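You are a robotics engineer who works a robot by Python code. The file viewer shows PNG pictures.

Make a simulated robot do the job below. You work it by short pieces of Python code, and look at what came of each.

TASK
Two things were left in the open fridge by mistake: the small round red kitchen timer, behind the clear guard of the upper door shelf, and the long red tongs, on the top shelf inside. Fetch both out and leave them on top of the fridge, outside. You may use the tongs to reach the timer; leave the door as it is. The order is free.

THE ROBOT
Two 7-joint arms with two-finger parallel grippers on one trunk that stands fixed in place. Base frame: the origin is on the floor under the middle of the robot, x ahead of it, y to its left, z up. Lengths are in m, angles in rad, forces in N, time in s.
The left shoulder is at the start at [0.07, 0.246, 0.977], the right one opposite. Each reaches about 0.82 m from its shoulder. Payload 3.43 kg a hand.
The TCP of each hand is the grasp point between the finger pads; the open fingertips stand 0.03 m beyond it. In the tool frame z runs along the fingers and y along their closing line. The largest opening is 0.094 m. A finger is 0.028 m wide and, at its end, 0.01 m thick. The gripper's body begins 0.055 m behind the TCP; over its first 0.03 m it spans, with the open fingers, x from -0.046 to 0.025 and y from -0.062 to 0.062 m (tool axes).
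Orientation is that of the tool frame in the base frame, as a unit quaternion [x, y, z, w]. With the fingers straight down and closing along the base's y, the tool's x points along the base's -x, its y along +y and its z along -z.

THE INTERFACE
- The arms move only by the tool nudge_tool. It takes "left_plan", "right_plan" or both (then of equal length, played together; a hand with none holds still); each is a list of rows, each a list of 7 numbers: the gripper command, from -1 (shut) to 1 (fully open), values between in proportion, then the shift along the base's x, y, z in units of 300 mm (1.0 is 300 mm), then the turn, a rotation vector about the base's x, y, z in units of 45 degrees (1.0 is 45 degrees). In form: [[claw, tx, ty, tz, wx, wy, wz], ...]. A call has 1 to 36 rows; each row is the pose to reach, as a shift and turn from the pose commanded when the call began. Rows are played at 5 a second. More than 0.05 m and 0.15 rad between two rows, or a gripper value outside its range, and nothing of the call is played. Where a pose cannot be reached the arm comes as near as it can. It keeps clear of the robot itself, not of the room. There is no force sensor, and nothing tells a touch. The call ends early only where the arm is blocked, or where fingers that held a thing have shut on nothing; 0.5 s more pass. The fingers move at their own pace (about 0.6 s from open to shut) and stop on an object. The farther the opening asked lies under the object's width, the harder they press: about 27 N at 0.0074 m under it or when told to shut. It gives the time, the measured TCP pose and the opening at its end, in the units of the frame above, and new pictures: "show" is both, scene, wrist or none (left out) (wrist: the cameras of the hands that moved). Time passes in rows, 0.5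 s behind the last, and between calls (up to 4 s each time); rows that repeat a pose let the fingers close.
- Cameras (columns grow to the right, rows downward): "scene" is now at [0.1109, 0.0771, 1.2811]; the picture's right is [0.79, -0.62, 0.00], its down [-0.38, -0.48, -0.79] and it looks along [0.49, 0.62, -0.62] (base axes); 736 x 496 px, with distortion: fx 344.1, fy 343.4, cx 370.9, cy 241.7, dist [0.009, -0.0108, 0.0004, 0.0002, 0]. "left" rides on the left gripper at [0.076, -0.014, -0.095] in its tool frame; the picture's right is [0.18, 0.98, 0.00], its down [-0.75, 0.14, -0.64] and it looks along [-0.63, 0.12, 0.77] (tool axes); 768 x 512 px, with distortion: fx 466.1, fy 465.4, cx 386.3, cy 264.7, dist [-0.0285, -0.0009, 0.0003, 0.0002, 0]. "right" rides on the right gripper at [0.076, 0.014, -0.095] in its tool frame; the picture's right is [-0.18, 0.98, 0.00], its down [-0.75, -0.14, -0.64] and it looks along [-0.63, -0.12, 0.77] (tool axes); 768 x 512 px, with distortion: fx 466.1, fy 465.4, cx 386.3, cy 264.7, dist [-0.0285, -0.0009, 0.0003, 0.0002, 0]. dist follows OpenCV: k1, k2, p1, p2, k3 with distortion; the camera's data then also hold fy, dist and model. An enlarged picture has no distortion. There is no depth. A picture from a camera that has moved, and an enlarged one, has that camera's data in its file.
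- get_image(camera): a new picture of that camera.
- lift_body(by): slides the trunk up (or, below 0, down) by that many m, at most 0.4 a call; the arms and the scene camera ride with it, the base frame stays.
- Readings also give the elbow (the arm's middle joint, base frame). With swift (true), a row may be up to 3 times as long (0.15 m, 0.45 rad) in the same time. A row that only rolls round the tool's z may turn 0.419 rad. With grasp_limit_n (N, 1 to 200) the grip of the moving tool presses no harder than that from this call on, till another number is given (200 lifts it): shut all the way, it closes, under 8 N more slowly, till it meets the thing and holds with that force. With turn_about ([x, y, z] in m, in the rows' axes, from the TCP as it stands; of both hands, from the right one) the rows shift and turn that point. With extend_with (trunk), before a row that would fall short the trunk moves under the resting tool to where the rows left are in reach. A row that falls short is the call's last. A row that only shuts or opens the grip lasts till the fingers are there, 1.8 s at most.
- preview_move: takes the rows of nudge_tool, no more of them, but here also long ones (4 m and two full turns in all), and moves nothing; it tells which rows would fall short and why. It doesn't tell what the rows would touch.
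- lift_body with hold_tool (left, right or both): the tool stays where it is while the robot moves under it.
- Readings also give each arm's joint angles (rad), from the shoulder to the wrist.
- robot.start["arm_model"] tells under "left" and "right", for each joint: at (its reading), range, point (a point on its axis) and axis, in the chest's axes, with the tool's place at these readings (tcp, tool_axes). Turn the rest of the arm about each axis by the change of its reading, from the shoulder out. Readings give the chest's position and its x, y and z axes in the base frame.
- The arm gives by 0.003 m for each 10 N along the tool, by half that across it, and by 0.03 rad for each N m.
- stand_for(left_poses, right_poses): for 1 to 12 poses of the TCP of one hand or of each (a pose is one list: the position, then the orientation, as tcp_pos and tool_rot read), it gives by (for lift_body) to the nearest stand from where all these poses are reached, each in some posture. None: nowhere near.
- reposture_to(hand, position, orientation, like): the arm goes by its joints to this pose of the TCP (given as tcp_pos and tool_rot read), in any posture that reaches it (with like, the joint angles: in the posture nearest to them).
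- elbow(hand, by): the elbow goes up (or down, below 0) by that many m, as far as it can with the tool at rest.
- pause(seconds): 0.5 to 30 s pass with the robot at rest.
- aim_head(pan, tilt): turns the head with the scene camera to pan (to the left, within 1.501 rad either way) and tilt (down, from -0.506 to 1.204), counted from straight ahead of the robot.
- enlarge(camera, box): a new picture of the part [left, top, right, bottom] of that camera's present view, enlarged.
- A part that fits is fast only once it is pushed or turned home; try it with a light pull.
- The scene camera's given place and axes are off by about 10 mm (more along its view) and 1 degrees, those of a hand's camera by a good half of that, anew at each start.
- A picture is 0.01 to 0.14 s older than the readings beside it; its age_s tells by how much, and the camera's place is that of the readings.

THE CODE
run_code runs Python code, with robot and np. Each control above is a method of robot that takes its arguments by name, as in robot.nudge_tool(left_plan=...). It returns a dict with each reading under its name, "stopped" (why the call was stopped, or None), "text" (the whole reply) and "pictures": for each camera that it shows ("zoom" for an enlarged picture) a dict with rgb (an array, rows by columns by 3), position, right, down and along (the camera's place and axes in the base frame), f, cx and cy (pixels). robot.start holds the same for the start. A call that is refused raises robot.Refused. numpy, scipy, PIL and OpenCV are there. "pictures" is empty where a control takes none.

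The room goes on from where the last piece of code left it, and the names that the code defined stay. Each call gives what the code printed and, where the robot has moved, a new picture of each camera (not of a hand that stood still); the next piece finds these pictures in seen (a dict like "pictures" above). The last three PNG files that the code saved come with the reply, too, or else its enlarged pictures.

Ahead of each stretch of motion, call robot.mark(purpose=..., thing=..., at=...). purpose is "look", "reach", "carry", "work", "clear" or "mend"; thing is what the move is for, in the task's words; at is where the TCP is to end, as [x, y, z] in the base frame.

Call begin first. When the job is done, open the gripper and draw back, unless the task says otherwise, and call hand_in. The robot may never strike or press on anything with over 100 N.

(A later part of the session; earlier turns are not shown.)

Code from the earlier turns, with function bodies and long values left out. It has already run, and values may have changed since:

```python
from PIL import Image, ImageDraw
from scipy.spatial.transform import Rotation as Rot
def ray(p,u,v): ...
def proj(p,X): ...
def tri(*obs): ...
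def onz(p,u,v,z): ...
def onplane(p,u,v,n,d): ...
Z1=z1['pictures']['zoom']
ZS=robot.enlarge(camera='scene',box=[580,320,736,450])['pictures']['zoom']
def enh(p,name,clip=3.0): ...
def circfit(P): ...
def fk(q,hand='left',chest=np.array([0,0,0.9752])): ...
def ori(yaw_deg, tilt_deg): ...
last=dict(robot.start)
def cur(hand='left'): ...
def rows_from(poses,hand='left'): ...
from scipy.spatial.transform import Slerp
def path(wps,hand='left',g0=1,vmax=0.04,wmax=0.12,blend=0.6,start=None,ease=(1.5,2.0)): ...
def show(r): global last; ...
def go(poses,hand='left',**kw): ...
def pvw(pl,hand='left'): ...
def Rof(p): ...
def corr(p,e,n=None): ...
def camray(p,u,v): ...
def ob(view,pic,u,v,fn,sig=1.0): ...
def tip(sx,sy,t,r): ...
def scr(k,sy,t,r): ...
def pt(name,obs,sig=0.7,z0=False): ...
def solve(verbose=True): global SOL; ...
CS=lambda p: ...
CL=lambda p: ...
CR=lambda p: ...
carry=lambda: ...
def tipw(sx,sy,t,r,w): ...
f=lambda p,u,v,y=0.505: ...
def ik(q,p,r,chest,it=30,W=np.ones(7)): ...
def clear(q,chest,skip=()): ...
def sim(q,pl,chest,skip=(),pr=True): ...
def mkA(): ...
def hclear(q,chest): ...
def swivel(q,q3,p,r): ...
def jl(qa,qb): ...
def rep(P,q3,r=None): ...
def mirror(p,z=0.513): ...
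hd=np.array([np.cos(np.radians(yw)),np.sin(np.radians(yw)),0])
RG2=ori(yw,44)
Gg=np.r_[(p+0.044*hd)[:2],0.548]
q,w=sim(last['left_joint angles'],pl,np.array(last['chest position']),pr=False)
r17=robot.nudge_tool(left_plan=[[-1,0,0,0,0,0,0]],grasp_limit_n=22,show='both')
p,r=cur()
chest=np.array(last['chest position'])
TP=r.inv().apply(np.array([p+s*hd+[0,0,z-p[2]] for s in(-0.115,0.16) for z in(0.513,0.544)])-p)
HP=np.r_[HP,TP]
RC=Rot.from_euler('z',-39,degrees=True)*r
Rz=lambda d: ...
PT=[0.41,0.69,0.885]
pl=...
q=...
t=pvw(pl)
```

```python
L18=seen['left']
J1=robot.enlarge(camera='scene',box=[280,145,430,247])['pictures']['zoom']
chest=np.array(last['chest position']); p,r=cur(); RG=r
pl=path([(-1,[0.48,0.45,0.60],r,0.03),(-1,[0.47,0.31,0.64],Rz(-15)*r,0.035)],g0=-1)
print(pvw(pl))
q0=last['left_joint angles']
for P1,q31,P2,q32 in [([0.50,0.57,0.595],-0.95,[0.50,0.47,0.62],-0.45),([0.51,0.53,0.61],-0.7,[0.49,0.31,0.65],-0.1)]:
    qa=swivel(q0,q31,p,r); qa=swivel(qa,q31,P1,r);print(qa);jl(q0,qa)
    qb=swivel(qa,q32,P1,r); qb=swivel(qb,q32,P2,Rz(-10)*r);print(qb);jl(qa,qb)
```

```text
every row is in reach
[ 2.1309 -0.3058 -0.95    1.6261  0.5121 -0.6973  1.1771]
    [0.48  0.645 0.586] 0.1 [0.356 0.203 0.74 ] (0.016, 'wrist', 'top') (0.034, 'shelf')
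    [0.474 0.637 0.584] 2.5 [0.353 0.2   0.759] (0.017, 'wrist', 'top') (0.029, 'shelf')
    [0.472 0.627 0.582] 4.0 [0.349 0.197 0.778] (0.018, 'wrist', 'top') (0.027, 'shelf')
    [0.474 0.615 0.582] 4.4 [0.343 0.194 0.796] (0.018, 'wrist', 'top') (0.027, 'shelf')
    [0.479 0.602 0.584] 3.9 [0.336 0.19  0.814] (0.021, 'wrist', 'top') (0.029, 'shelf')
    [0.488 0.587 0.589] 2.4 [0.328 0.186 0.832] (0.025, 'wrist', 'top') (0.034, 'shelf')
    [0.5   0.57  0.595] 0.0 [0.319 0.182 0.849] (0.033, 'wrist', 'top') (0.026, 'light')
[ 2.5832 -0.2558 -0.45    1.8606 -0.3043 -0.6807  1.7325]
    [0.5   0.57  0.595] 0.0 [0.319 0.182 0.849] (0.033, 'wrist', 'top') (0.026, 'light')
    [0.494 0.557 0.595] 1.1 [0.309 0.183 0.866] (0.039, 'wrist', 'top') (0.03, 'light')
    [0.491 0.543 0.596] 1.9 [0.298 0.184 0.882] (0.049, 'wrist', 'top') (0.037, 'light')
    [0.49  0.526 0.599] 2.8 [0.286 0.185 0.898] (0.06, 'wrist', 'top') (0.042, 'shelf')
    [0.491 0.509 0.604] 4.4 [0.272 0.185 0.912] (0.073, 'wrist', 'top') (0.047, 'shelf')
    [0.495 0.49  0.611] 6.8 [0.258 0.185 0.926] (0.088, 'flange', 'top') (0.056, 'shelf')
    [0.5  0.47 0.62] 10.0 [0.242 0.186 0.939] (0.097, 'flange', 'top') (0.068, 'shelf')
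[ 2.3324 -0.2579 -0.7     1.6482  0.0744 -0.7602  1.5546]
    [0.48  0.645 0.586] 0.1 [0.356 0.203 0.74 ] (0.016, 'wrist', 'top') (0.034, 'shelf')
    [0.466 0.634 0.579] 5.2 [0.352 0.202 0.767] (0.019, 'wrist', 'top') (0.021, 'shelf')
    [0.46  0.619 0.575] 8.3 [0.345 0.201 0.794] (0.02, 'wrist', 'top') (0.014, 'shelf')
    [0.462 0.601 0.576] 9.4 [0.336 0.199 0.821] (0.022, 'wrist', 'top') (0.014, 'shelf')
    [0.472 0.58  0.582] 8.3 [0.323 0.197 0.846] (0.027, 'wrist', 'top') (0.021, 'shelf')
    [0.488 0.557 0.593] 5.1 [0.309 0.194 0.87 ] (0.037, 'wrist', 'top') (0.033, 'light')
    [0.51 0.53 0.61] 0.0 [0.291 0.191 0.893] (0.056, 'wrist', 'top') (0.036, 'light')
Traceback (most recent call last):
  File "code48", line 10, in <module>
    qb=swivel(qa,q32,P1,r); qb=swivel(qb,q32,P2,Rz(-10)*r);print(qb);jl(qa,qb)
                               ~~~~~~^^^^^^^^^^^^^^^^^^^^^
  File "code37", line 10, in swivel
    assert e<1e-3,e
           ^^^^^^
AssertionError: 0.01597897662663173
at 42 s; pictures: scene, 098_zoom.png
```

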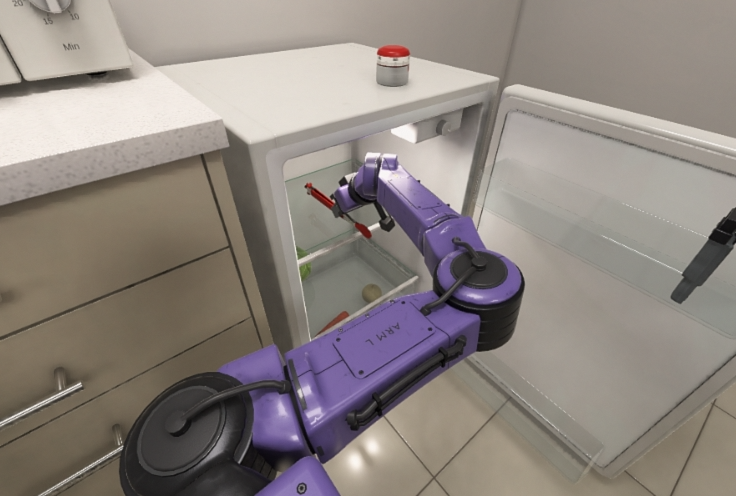

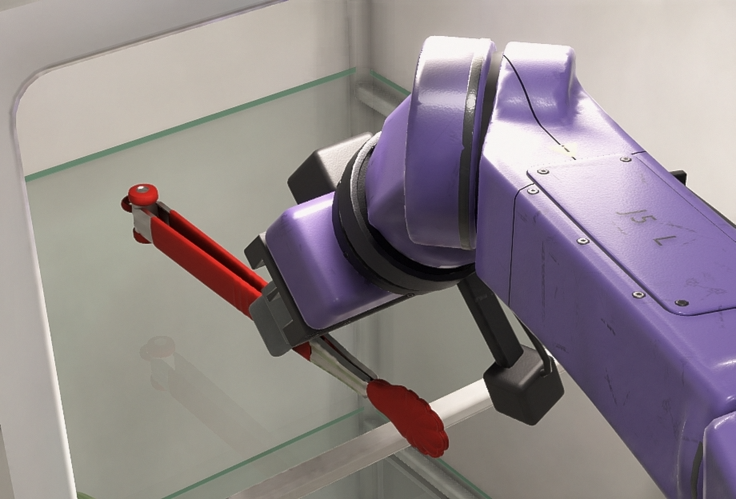

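```python
j1=CS(J1)
print([onplane(j1,u,v,[1,0,0],0.481)-p for u,v in [(122,202),(143,190),(448,445),(428,458)]])
TP=r.inv().apply(np.array([[0,s,z] for s in(-0.115,0.178) for z in(-0.035,-0.004)])); HP[-4:]=TP
def swiv2(q,q3,P,R):
    q=np.array(q,float);t,R0_,_,_=fk(q,chest=chest);sl=Slerp([0,1],Rot.concatenate([Rot.from_matrix(R0_),R]));a=q[2]
    for s in np.linspace(0,1,20):
        q[2]=a+(q3-a)*s; q,e=ik(q,t+(np.array(P)-t)*s,sl(s),chest,60,W=np.array([1,1,0,1,1,1,1.]))
    assert e<1e-3,e
    return q
P1=[0.495,0.565,0.597];qa=swiv2(q0,-0.85,P1,r);print(qa);jl(q0,qa)
for P2,yy,q3 in [([0.50,0.305,0.655],-22,-0.05),([0.51,0.305,0.655],-22,0.05)]:
    qb=swiv2(qa,q3,P2,Rz(yy)*r);print(qb,P2+(Rz(yy)*r).apply(TP[2]),fk(qb,chest=chest)[2][5]);jl(qa,qb)
```

```text
[array([-0.0001,  0.1795, -0.0227]), array([-0.0001,  0.1532, -0.0038]), array([-0.0001, -0.1076, -0.0191]), array([-0.0001, -0.0931, -0.0353])]
[ 2.222  -0.2683 -0.85    1.6576  0.3026 -0.6682  1.3076]
    [0.48  0.645 0.586] 0.1 [0.356 0.203 0.74 ] (0.016, 'wrist', 'top') (0.034, 'shelf')
    [0.469 0.639 0.583] 3.6 [0.353 0.202 0.763] (0.017, 'wrist', 'top') (0.028, 'shelf')
    [0.463 0.629 0.581] 5.8 [0.348 0.2   0.786] (0.018, 'wrist', 'top') (0.025, 'shelf')
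    [0.463 0.617 0.581] 6.5 [0.34  0.198 0.808] (0.019, 'wrist', 'top') (0.024, 'shelf')
    [0.468 0.602 0.583] 5.7 [0.332 0.196 0.829] (0.021, 'wrist', 'top') (0.027, 'shelf')
    [0.479 0.585 0.588] 3.5 [0.321 0.194 0.85 ] (0.026, 'wrist', 'top') (0.034, 'shelf')
    [0.495 0.565 0.597] 0.0 [0.308 0.191 0.87 ] (0.035, 'wrist', 'top') (0.027, 'light')
Traceback (most recent call last):
  File "code49", line 13, in <module>
    qb=swiv2(qa,q3,P2,Rz(yy)*r);print(qb,P2+(Rz(yy)*r).apply(TP[2]),fk(qb,chest=chest)[2][5]);jl(qa,qb)
  File "code49", line 9, in swiv2
    assert e<1e-3,e
           ^^^^^^
AssertionError: 0.005903521179556052
at 42 s; pictures: none, as the robot has not moved
```

```python
for P2,yy,q3 in [([0.50,0.305,0.655],-25,0.1),([0.50,0.305,0.655],-25,0.17),([0.50,0.315,0.655],-32,0.1)]:
    try:
        qb=swiv2(qa,q3,P2,Rz(yy)*r);print(qb,P2+(Rz(yy)*r).apply(TP[2]),fk(qb,chest=chest)[2][5]);jl(qa,qb)
    except AssertionError as e: print('no',e)
print(fk(last['right_joint angles'],'right',chest)[2])
```

```text
[ 2.8906 -0.1473  0.1     1.9986 -0.602  -0.987   2.129 ] [0.5752 0.4663 0.62  ] [0.4456 0.186  0.7928]
    [0.495 0.565 0.597] 0.0 [0.308 0.191 0.87 ] (0.035, 'wrist', 'top') (0.027, 'light')
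    [0.49  0.525 0.584] 4.8 [0.292 0.194 0.894] (0.06, 'wrist', 'top') (0.018, 'shelf')
    [0.489 0.482 0.58 ] 8.5 [0.272 0.196 0.915] (0.09, 'wrist', 'dshelf') (0.006, 'shelf')
    [0.491 0.438 0.586] 11.4 [0.25  0.197 0.936] (0.094, 'wrist', 'dshelf') (0.01, 'shelf')
    [0.494 0.394 0.601] 14.5 [0.226 0.199 0.954] (0.104, 'wrist', 'dshelf') (0.056, 'shelf')
    [0.498 0.349 0.624] 18.7 [0.198 0.2   0.97 ] (0.114, 'flange', 'dshelf') (0.07, 'dshelf')
    [0.5   0.305 0.655] 25.0 [0.169 0.201 0.983] (0.124, 'upper', 'counter') (0.077, 'dshelf')
[ 2.8719 -0.0096  0.17    1.9986 -0.7202 -1.1062  2.2581] [0.5752 0.4663 0.62  ] [0.4456 0.186  0.7928]
    [0.495 0.565 0.597] 0.0 [0.308 0.191 0.87 ] (0.035, 'wrist', 'top') (0.027, 'light')
    [0.483 0.527 0.576] 6.2 [0.293 0.2   0.893] (0.06, 'wrist', 'top') (0.008, 'shelf')
    [0.478 0.485 0.567] 10.5 [0.275 0.208 0.915] (0.09, 'wrist', 'top') (0.0, 'shelf')
    [0.478 0.44  0.571] 13.2 [0.254 0.216 0.936] (0.093, 'wrist', 'dshelf') (0.002, 'shelf')
    [0.484 0.396 0.587] 15.4 [0.23  0.224 0.955] (0.102, 'wrist', 'dshelf') (0.048, 'shelf')
    [0.492 0.351 0.615] 18.7 [0.204 0.231 0.971] (0.116, 'flange', 'dshelf') (0.073, 'dshelf')
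    [0.5   0.305 0.655] 25.0 [0.175 0.239 0.984] (0.124, 'upper', 'counter') (0.077, 'dshelf')
[ 2.9265 -0.0575  0.1     2.0634 -0.772  -0.9102  2.0917] [0.5943 0.466  0.62  ] [0.4315 0.2035 0.7928]
    [0.495 0.565 0.597] 0.0 [0.308 0.191 0.87 ] (0.035, 'wrist', 'top') (0.027, 'light')
    [0.484 0.531 0.582] 5.1 [0.291 0.198 0.895] (0.056, 'wrist', 'top') (0.017, 'shelf')
    [0.481 0.492 0.577] 9.3 [0.271 0.204 0.919] (0.083, 'wrist', 'top') (0.004, 'shelf')
    [0.482 0.45  0.582] 13.2 [0.247 0.21  0.941] (0.104, 'wrist', 'dshelf') (0.005, 'shelf')
    [0.487 0.407 0.597] 17.8 [0.221 0.216 0.96 ] (0.115, 'wrist', 'dshelf') (0.044, 'shelf')
    [0.494 0.362 0.621] 23.9 [0.192 0.221 0.976] (0.124, 'flange', 'dshelf') (0.076, 'dshelf')
    [0.5   0.315 0.655] 32.0 [0.16  0.227 0.989] (0.124, 'upper', 'counter') (0.067, 'dshelf')
[[ 0.0695 -0.177   0.7129]
 [ 0.0695 -0.2462  0.7129]
 [ 0.1294 -0.2523  0.7754]
 [ 0.2782 -0.2387  0.9155]
 [ 0.3555 -0.1695  0.9554]
 [ 0.4903  0.0094  0.9943]
 [ 0.4903  0.0096  0.9393]]
at 42 s; pictures: none, as the robot has not moved
```

```python
def rep2(P,q3,R):
    q0=last['left_joint angles'];qt=swiv2(q0,q3,P,R)
    ws=[(hclear(np.array(q0)*(1-s)+s*qt,chest),clear(np.array(q0)*(1-s)+s*qt,chest)[0]) for s in np.linspace(0,1,11)]
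    print(qt,min(w[0] for w in ws),min(w[1] for w in ws)); assert min(w[0] for w in ws)[0]>0.018 and min(w[1] for w in ws)[0]>0.012
    x=robot.reposture_to(hand='left',position=list(map(float,P)),orientation=list(map(float,R.as_quat())),like=list(map(float,qt)))
    last.update({k:v for k,v in x.items() if k!='pictures'})
    print(x['stopped'],x['left_tcp_pos'],x['left_joint angles'],x['left_elbow'],x['left_gripper_width'])
    assert x['stopped'] is None and np.abs(np.array(x['left_joint angles'])-qt).max()<0.25 and x['left_gripper_width']>0.008
    return x
RH=r
robot.mark(purpose='carry',thing='tongs',at=PT)
r19=rep2([0.493,0.575,0.595],-0.9,RH)
r20=rep2([0.50,0.455,0.635],-0.3,Rz(-12)*RH)
```

```text
[ 2.1813 -0.2692 -0.9     1.647   0.3952 -0.661   1.2257] (0.026, 'shelf') (0.016, 'wrist', 'top')
None [0.4934, 0.5751, 0.5965] [2.189, -0.265, -0.895, 1.644, 0.387, -0.672, 1.234] [0.3141, 0.1922, 0.8639] 0.0107
[ 2.7048 -0.1134 -0.3     1.8841 -0.5644 -0.8073  1.9451] (0.029, 'light') (0.028, 'wrist', 'top')
None [0.4997, 0.4547, 0.635] [2.698, -0.143, -0.316, 1.885, -0.525, -0.794, 1.915] [0.2155, 0.2149, 0.9609] 0.0106
at 45 s; pictures: scene, left
```

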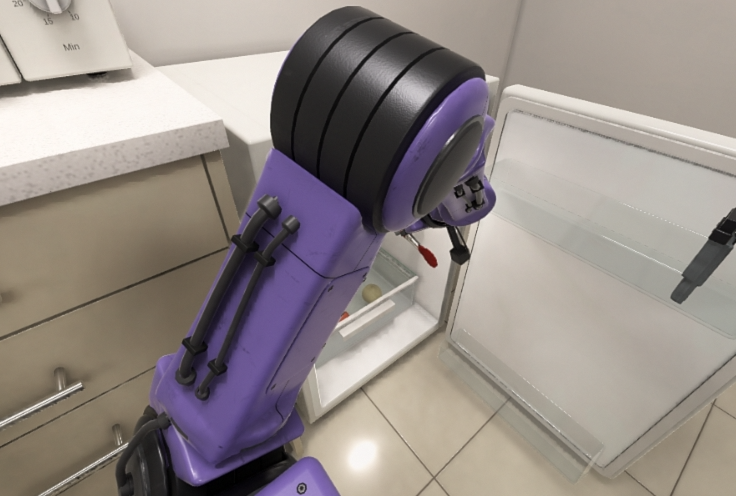

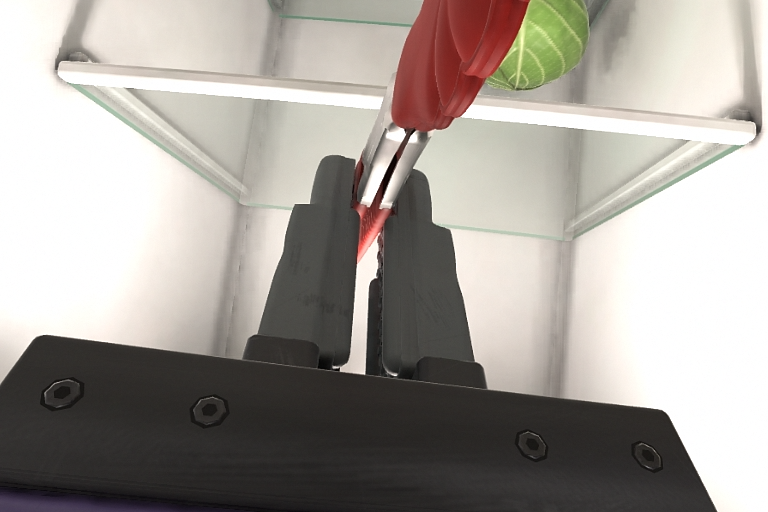

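```python
chest=np.array(last['chest position'])
pl=path([(-1,[0.50,0.305,0.635],Rz(-27)*RH,0.035)],g0=-1)
q,w=sim(last['left_joint angles'],pl,chest)
t=pvw(pl);print(t); assert 'every row' in t
robot.mark(purpose='carry',thing='tongs',at=PT)
r21=go(pl,show='both')
p,r=cur();end=p+r.apply(TP[2]);print('far end',end)
assert r21['stopped'] is None and end[1]<0.472 and r21['left_gripper_width']>0.008
Image.fromarray(r21['pictures']['scene']['rgb']).save('a.png')
r22=robot.lift_body(by=0.30); show(r22)
```

```text
[0.5   0.445 0.635] [ 2.71 -0.16 -0.3   1.9  -0.52 -0.79  1.92] [0.216 0.21  0.962] (0.109, 'flange', 'top') 
[0.5   0.419 0.635] [ 2.74 -0.2  -0.25  1.94 -0.52 -0.78  1.92] [0.208 0.197 0.965] (0.114, 'flange', 'dshelf') 
[0.5   0.391 0.635] [ 2.77 -0.24 -0.19  1.97 -0.51 -0.77  1.93] [0.198 0.184 0.967] (0.118, 'flange', 'dshelf') 
[0.5   0.362 0.635] [ 2.81 -0.27 -0.12  2.   -0.5  -0.77  1.94] [0.189 0.172 0.968] (0.122, 'flange', 'dshelf') 
[0.5   0.334 0.635] [ 2.84 -0.3  -0.06  2.02 -0.49 -0.77  1.95] [0.18  0.161 0.969] (0.124, 'upper', 'counter') 
[0.5   0.312 0.635] [ 2.86 -0.32 -0.01  2.03 -0.47 -0.78  1.95] [0.173 0.154 0.969] (0.124, 'upper', 'counter') 
[0.5   0.305 0.635] [ 2.87 -0.33  0.01  2.03 -0.47 -0.78  1.95] [0.171 0.152 0.969] (0.124, 'upper', 'counter') 
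every row is in reach
clock: 47.1
left_tcp_pos: [0.5013, 0.3054, 0.6341]
left_tool_rot: [-0.485, 0.792, 0.195, 0.315]
left_gripper_width: 0.0106
left_joint angles: [2.869, -0.194, 0.077, 2.033, -0.637, -0.876, 2.112]
left_elbow: [0.1754, 0.1881, 0.9782]
right_tcp_pos: [0.4901, 0.01, 0.8027]
right_tool_rot: [-0.001, 1.0, 0.001, 0.0]
right_gripper_width: 0.0941
right_joint angles: [2.377, 0.07, 1.211, 1.075, 1.646, 2.164, -2.971]
right_elbow: [0.2782, -0.2366, 0.9159]
left joints allow a turn about the tool's z of: [6.109, -0.524]
trunk travel left (down, up): [-0.292, 0.548]
chest position: [-0.0004, 0.0001, 0.7132]
chest axes: [[1.0, 0.0, -0.0002], [0.0, 1.0, -0.0002], [0.0002, 0.0002, 1.0]]
head pan, tilt: [0.902, 0.665]
far end [0.5824 0.4639 0.5991]
clock: 51.5
left_tcp_pos: [0.4992, 0.3047, 0.934]
left_tool_rot: [-0.485, 0.792, 0.195, 0.315]
left_gripper_width: 0.0106
left_joint angles: [2.869, -0.188, 0.08, 2.035, -0.644, -0.88, 2.117]
left_elbow: [0.1746, 0.1923, 1.2756]
right_tcp_pos: [0.4923, 0.0086, 1.1017]
right_tool_rot: [-0.001, 1.0, 0.001, 0.0]
right_gripper_width: 0.0941
right_joint angles: [2.375, 0.068, 1.21, 1.072, 1.646, 2.164, -2.972]
right_elbow: [0.2817, -0.2381, 1.2137]
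trunk travel left (down, up): [-0.592, 0.248]
chest position: [0.0001, -0.0008, 1.0118]
chest axes: [[1.0, 0.0, -0.0003], [0.0, 1.0, -0.0002], [0.0003, 0.0002, 1.0]]
head pan, tilt: [0.902, 0.665]
at 51 s; pictures: scene, right, left, a.png
```

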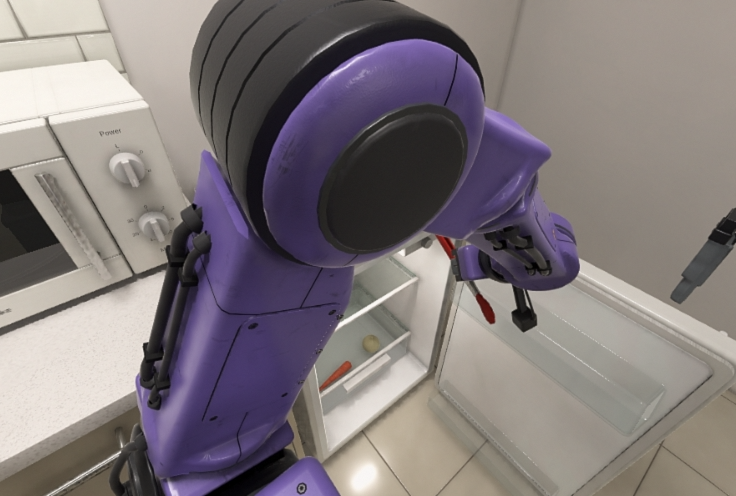

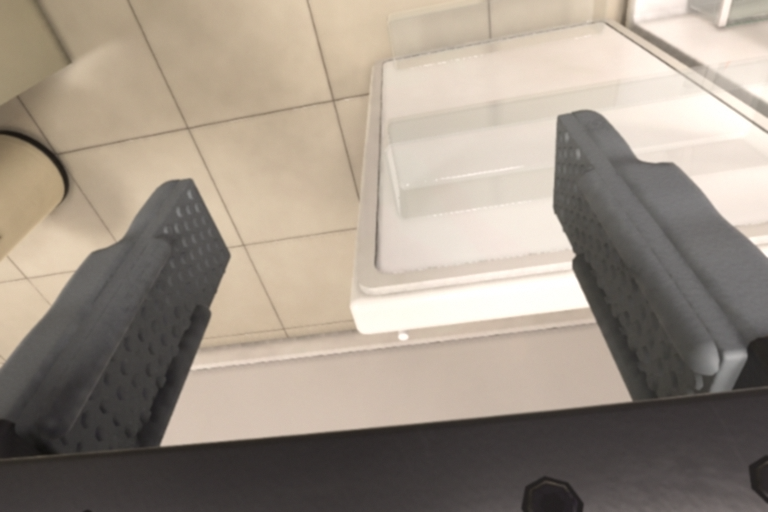

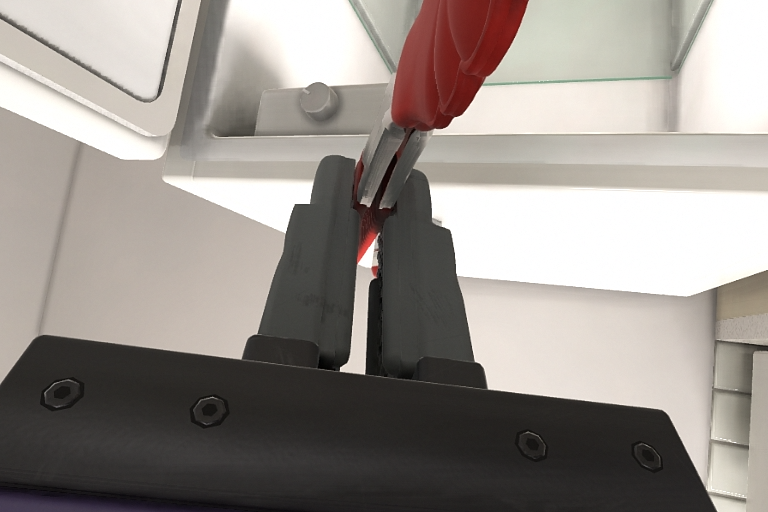

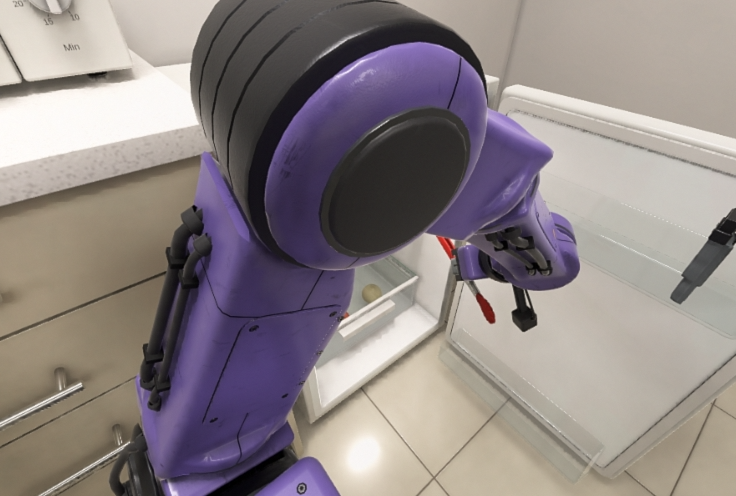

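```python
chest=np.array(last['chest position'])
PT=[0.42,0.70,0.886]
pl=path([(-1,[0.465,0.385,0.952],Rz(-4)*RH,0.035),(-1,[0.428,0.54,0.945],RH),(-1,[0.42,0.675,0.925],RH),(-1,[0.42,0.70,0.905],RH,0.025)],g0=-1,blend=0.8)
q=last['left_joint angles']
for g,pp,rr in pl:
    q,e=ik(q,pp,rr,chest);print(np.round(pp,3),np.round(q,2),np.round(fk(q,chest=chest)[2][3],3),clear(q,chest)[0],hclear(q,chest),np.round(pp+rr.apply(TP[2]),3))
t=pvw(pl);print(t); assert 'every row' in t
robot.mark(purpose='carry',thing='tongs',at=PT)
r23=go(pl,show='both')
```

```text
[0.496 0.313 0.936] [ 2.87 -0.19  0.06  2.04 -0.62 -0.9   2.13] [0.175 0.19  1.278] (0.151, 'upper', 'counter') (0.058, 'top') [0.571 0.474 0.901]
[0.487 0.334 0.941] [ 2.87 -0.18  0.02  2.02 -0.57 -0.96  2.15] [0.176 0.193 1.278] (0.151, 'upper', 'counter') (0.056, 'top') [0.544 0.503 0.906]
[0.477 0.358 0.946] [ 2.86 -0.17 -0.04  2.01 -0.52 -1.01  2.18] [0.178 0.198 1.278] (0.151, 'upper', 'counter') (0.055, 'timer') [0.514 0.532 0.911]
[0.467 0.385 0.949] [ 2.85 -0.15 -0.11  1.99 -0.49 -1.05  2.19] [0.181 0.205 1.278] (0.151, 'upper', 'counter') (0.064, 'timer') [0.487 0.562 0.914]
[0.457 0.418 0.95 ] [ 2.84 -0.11 -0.18  2.   -0.52 -1.03  2.18] [0.183 0.218 1.279] (0.151, 'upper', 'counter') (0.065, 'top') [0.468 0.596 0.915]
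[0.448 0.455 0.949] [ 2.84 -0.06 -0.26  2.   -0.58 -0.99  2.15] [0.184 0.235 1.279] (0.151, 'upper', 'counter') (0.064, 'top') [0.455 0.633 0.914]
[0.439 0.493 0.947] [ 2.83 -0.   -0.35  1.98 -0.65 -0.94  2.11] [0.186 0.254 1.279] (0.151, 'upper', 'counter') (0.062, 'top') [0.443 0.671 0.912]
[0.432 0.532 0.944] [ 2.81  0.06 -0.42  1.95 -0.71 -0.9   2.07] [0.188 0.275 1.276] (0.139, 'flange', 'top') (0.059, 'top') [0.433 0.71  0.909]
[0.427 0.57  0.94 ] [ 2.79  0.13 -0.49  1.9  -0.77 -0.86  2.02] [0.192 0.298 1.271] (0.128, 'flange', 'top') (0.055, 'top') [0.427 0.748 0.905]
[0.424 0.609 0.935] [ 2.76  0.21 -0.55  1.83 -0.82 -0.82  1.97] [0.196 0.322 1.263] (0.122, 'flange', 'top') (0.05, 'top') [0.424 0.787 0.9  ]
[0.422 0.646 0.928] [ 2.74  0.3  -0.59  1.75 -0.86 -0.8   1.92] [0.2   0.347 1.252] (0.115, 'flange', 'top') (0.043, 'top') [0.422 0.824 0.893]
[0.42  0.677 0.918] [ 2.7   0.38 -0.61  1.67 -0.89 -0.77  1.87] [0.204 0.368 1.24 ] (0.106, 'flange', 'top') (0.033, 'top') [0.42  0.855 0.883]
[0.42  0.695 0.909] [ 2.67  0.42 -0.62  1.62 -0.9  -0.75  1.85] [0.208 0.38  1.23 ] (0.096, 'flange', 'top') (0.024, 'top') [0.42  0.873 0.874]
[0.42  0.7   0.905] [ 2.66  0.44 -0.62  1.6  -0.91 -0.75  1.85] [0.21  0.384 1.226] (0.092, 'flange', 'top') (0.02, 'top') [0.42  0.878 0.87 ]
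every row is in reach
clock: 54.9
left_tcp_pos: [0.4217, 0.702, 0.9048]
left_tool_rot: [-0.657, 0.657, 0.262, 0.261]
left_gripper_width: 0.0106
left_joint angles: [2.656, 0.435, -0.623, 1.595, -0.901, -0.742, 1.84]
left_elbow: [0.21, 0.3815, 1.2246]
right_tcp_pos: [0.4921, 0.0088, 1.1022]
right_tool_rot: [-0.001, 1.0, 0.001, 0.0]
right_gripper_width: 0.0941
right_joint angles: [2.377, 0.068, 1.21, 1.072, 1.646, 2.166, -2.972]
right_elbow: [0.2817, -0.2381, 1.2137]
left joints allow a turn about the tool's z of: [5.061, -2.443]
trunk travel left (down, up): [-0.592, 0.248]
chest position: [-0.0, -0.0006, 1.0118]
chest axes: [[1.0, 0.0, -0.0002], [0.0, 1.0, -0.0004], [0.0002, 0.0004, 1.0]]
head pan, tilt: [0.902, 0.665]
at 55 s; pictures: scene, left
```

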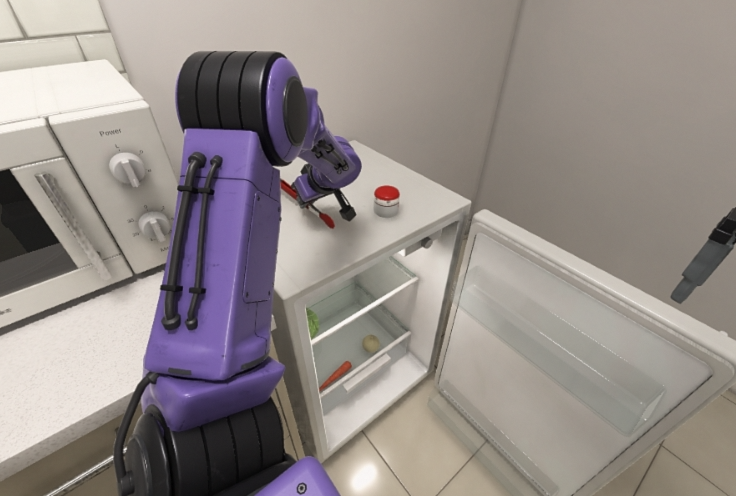

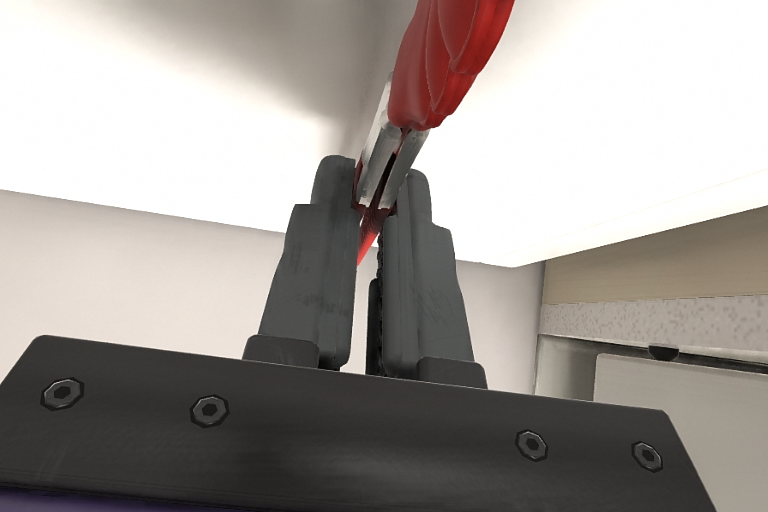

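```python
L23=seen['left'];l=CL(L23);p,r=cur()
zt=np.mean([onplane(l,u,v,[0,1,0],1.015)[2] for u,v in [(100,204),(280,231),(490,263)]]);tc=L23['position']-r.apply([0.076,-0.014,-0.095])
print(zt,tc,tc[2]-0.035-zt)
dz=float(np.clip(tc[2]-0.035-zt,0.017,0.0205))
robot.mark(purpose='carry',thing='tongs',at=PT)
r24=go([(-1,p+[0,0,-dz*s],r) for s in (0.45,0.8,1.0)],show='both')
K1=robot.enlarge(camera='scene',box=[265,150,415,252])['pictures']['zoom']
```

```text
0.8503851466805571 [0.4217 0.7013 0.9052] 0.01984254297499466
clock: 55.8
left_tcp_pos: [0.4204, 0.6997, 0.8861]
left_tool_rot: [-0.656, 0.657, 0.262, 0.263]
left_gripper_width: 0.0106
left_joint angles: [2.601, 0.428, -0.63, 1.604, -0.925, -0.684, 1.876]
left_elbow: [0.2191, 0.3824, 1.2178]
right_tcp_pos: [0.4911, 0.0089, 1.1033]
right_tool_rot: [-0.001, 1.0, 0.001, 0.0]
right_gripper_width: 0.0941
right_joint angles: [2.377, 0.068, 1.21, 1.072, 1.646, 2.166, -2.972]
right_elbow: [0.2817, -0.2381, 1.2137]
left joints allow a turn about the tool's z of: [5.061, -2.443]
trunk travel left (down, up): [-0.592, 0.248]
chest position: [-0.0002, -0.0012, 1.0119]
chest axes: [[1.0, 0.0, 0.0], [0.0, 1.0, 0.0003], [0.0, -0.0003, 1.0]]
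head pan, tilt: [0.902, 0.665]
at 56 s; pictures: scene, left, 112_zoom.png
```

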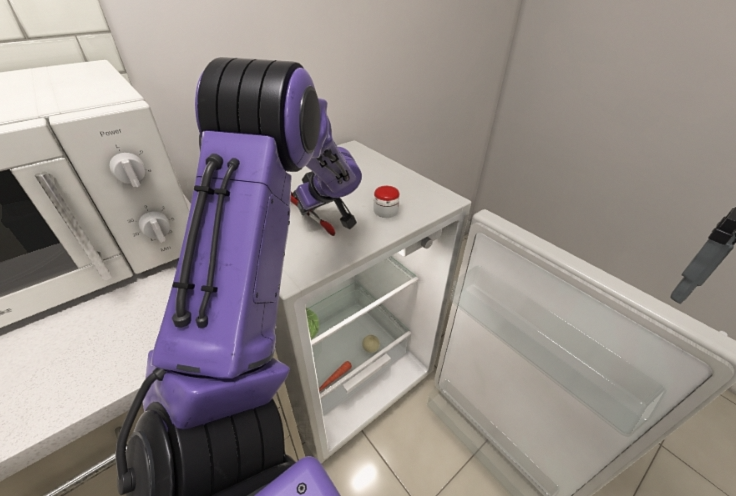

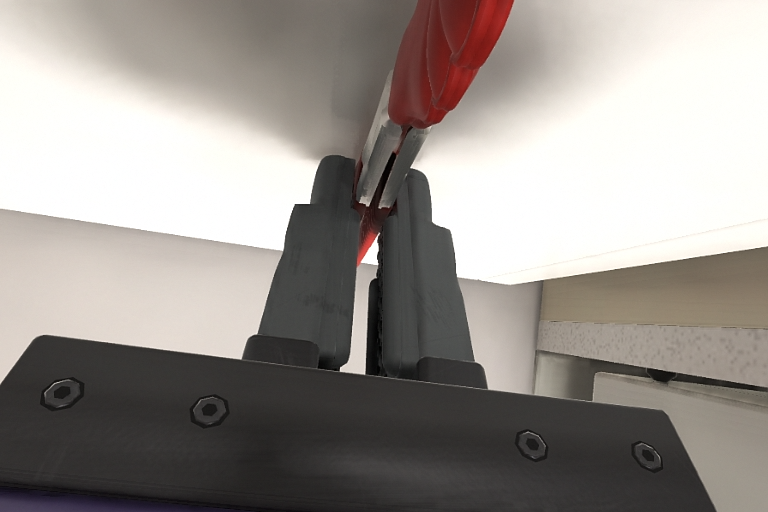

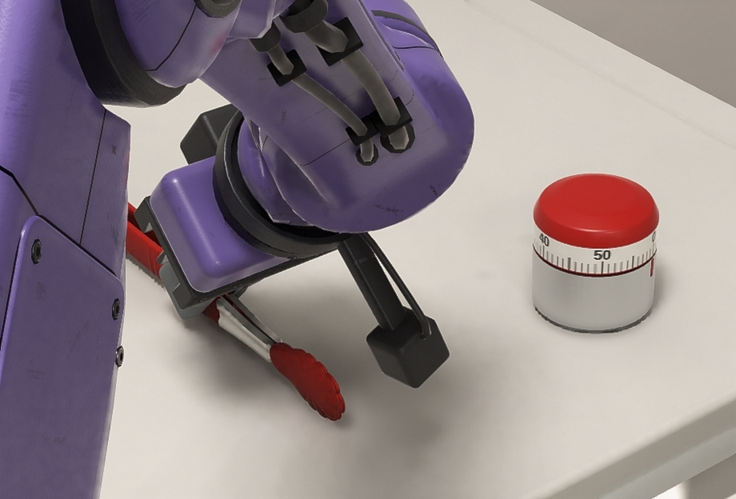

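```python
p,r=cur();PE=[0.41,0.535,1.005]
pl=[(g,p,r) for g in (-0.4,0.1,1)]+path([(1,p+[0,-0.008,0.06],r,0.028),(1,p+[-0.003,-0.06,0.105],r),(1,PE,r)],blend=0.7)
t=pvw(pl);print(t); assert 'every row' in t
robot.mark(purpose='clear',thing='tongs',at=PE)
r25=go(pl,show='both')
K2=robot.enlarge(camera='scene',box=[230,130,490,305])['pictures']['zoom']
K3=robot.enlarge(camera='scene',box=[280,190,736,496])['pictures']['zoom']
```

```text
every row is in reach
clock: 59.5
left_tcp_pos: [0.4122, 0.5364, 1.0043]
left_tool_rot: [-0.657, 0.658, 0.263, 0.26]
left_gripper_width: 0.0936
left_joint angles: [2.89, -0.127, -0.553, 1.96, -0.407, -0.881, 1.74]
left_elbow: [0.1661, 0.2262, 1.2859]
right_tcp_pos: [0.4913, 0.0093, 1.1031]
right_tool_rot: [-0.001, 1.0, 0.001, 0.0]
right_gripper_width: 0.0941
right_joint angles: [2.377, 0.068, 1.21, 1.07, 1.646, 2.166, -2.974]
right_elbow: [0.2817, -0.2381, 1.2137]
left joints allow a turn about the tool's z of: [4.887, -1.047]
trunk travel left (down, up): [-0.592, 0.248]
chest position: [0.0001, -0.0008, 1.0118]
chest axes: [[1.0, 0.0001, -0.0003], [-0.0001, 1.0, -0.0002], [0.0003, 0.0002, 1.0]]
head pan, tilt: [0.902, 0.665]
at 60 s; pictures: scene, left, 116_zoom.png, 117_zoom.png
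```

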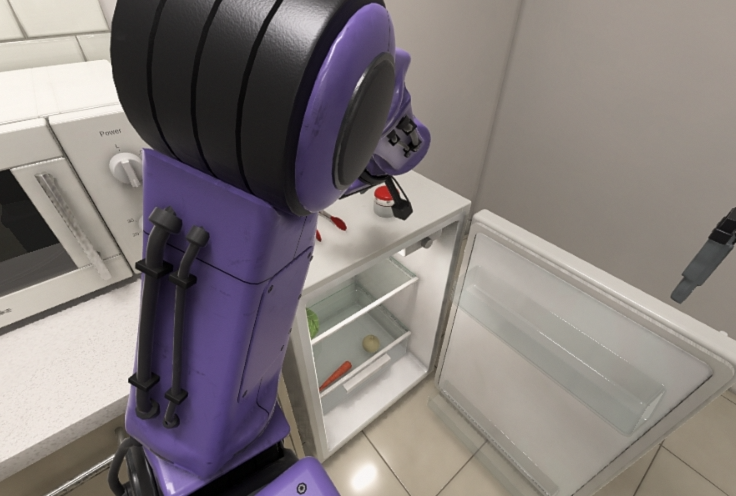

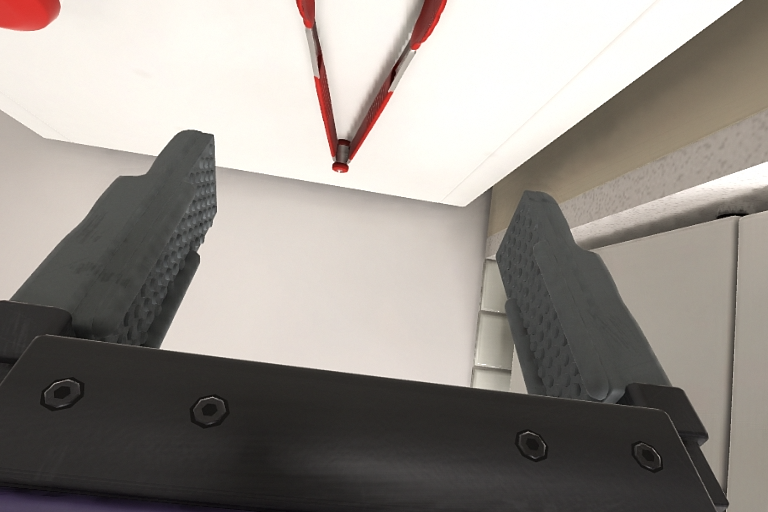

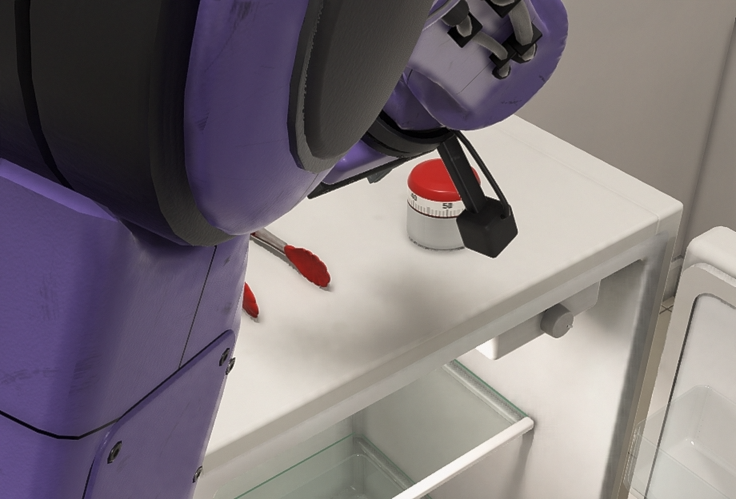

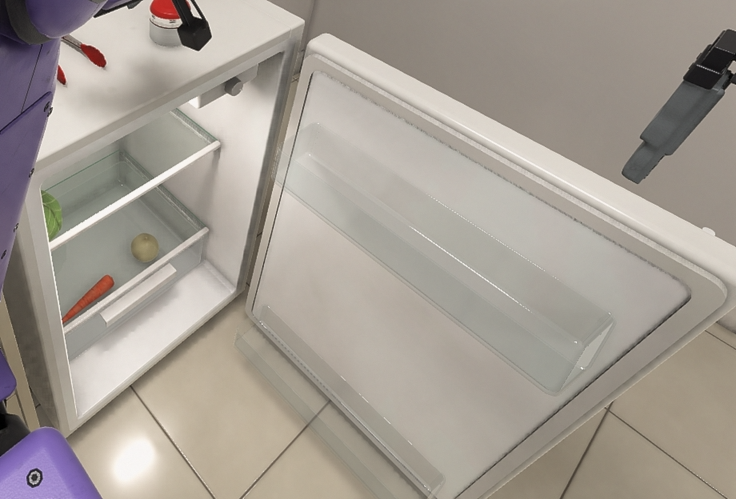

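```python
l=CL(seen['left']);k2=CS(K2)
print('hinge',onz(l,340,170,0.881),'tips',onz(k2,327,285,0.862),onz(k2,256,316,0.862),'timer',onz(k2,442,176,0.91))
print('door free corner now/start',onz(CS(K3),690,296,0.81),onz(CS(ZS),632,155,0.81))
print('onion',onz(CS(K3),145,247,0.14),onz(CS(Z1),139,247,0.14))
```

```text
hinge [0.4225 0.8527 0.881 ] tips [0.4506 0.5901 0.862 ] [0.3853 0.5913 0.862 ] timer [0.5781 0.6011 0.91  ]
door free corner now/start [ 0.7291 -0.0408  0.81  ] [ 0.7314 -0.0405  0.81  ]
onion [0.6305 0.7139 0.14  ] [0.6292 0.7142 0.14  ]
at 60 s; pictures: none, as the robot has not moved
```

Request:
hand_in()

```text
Handed in.
```

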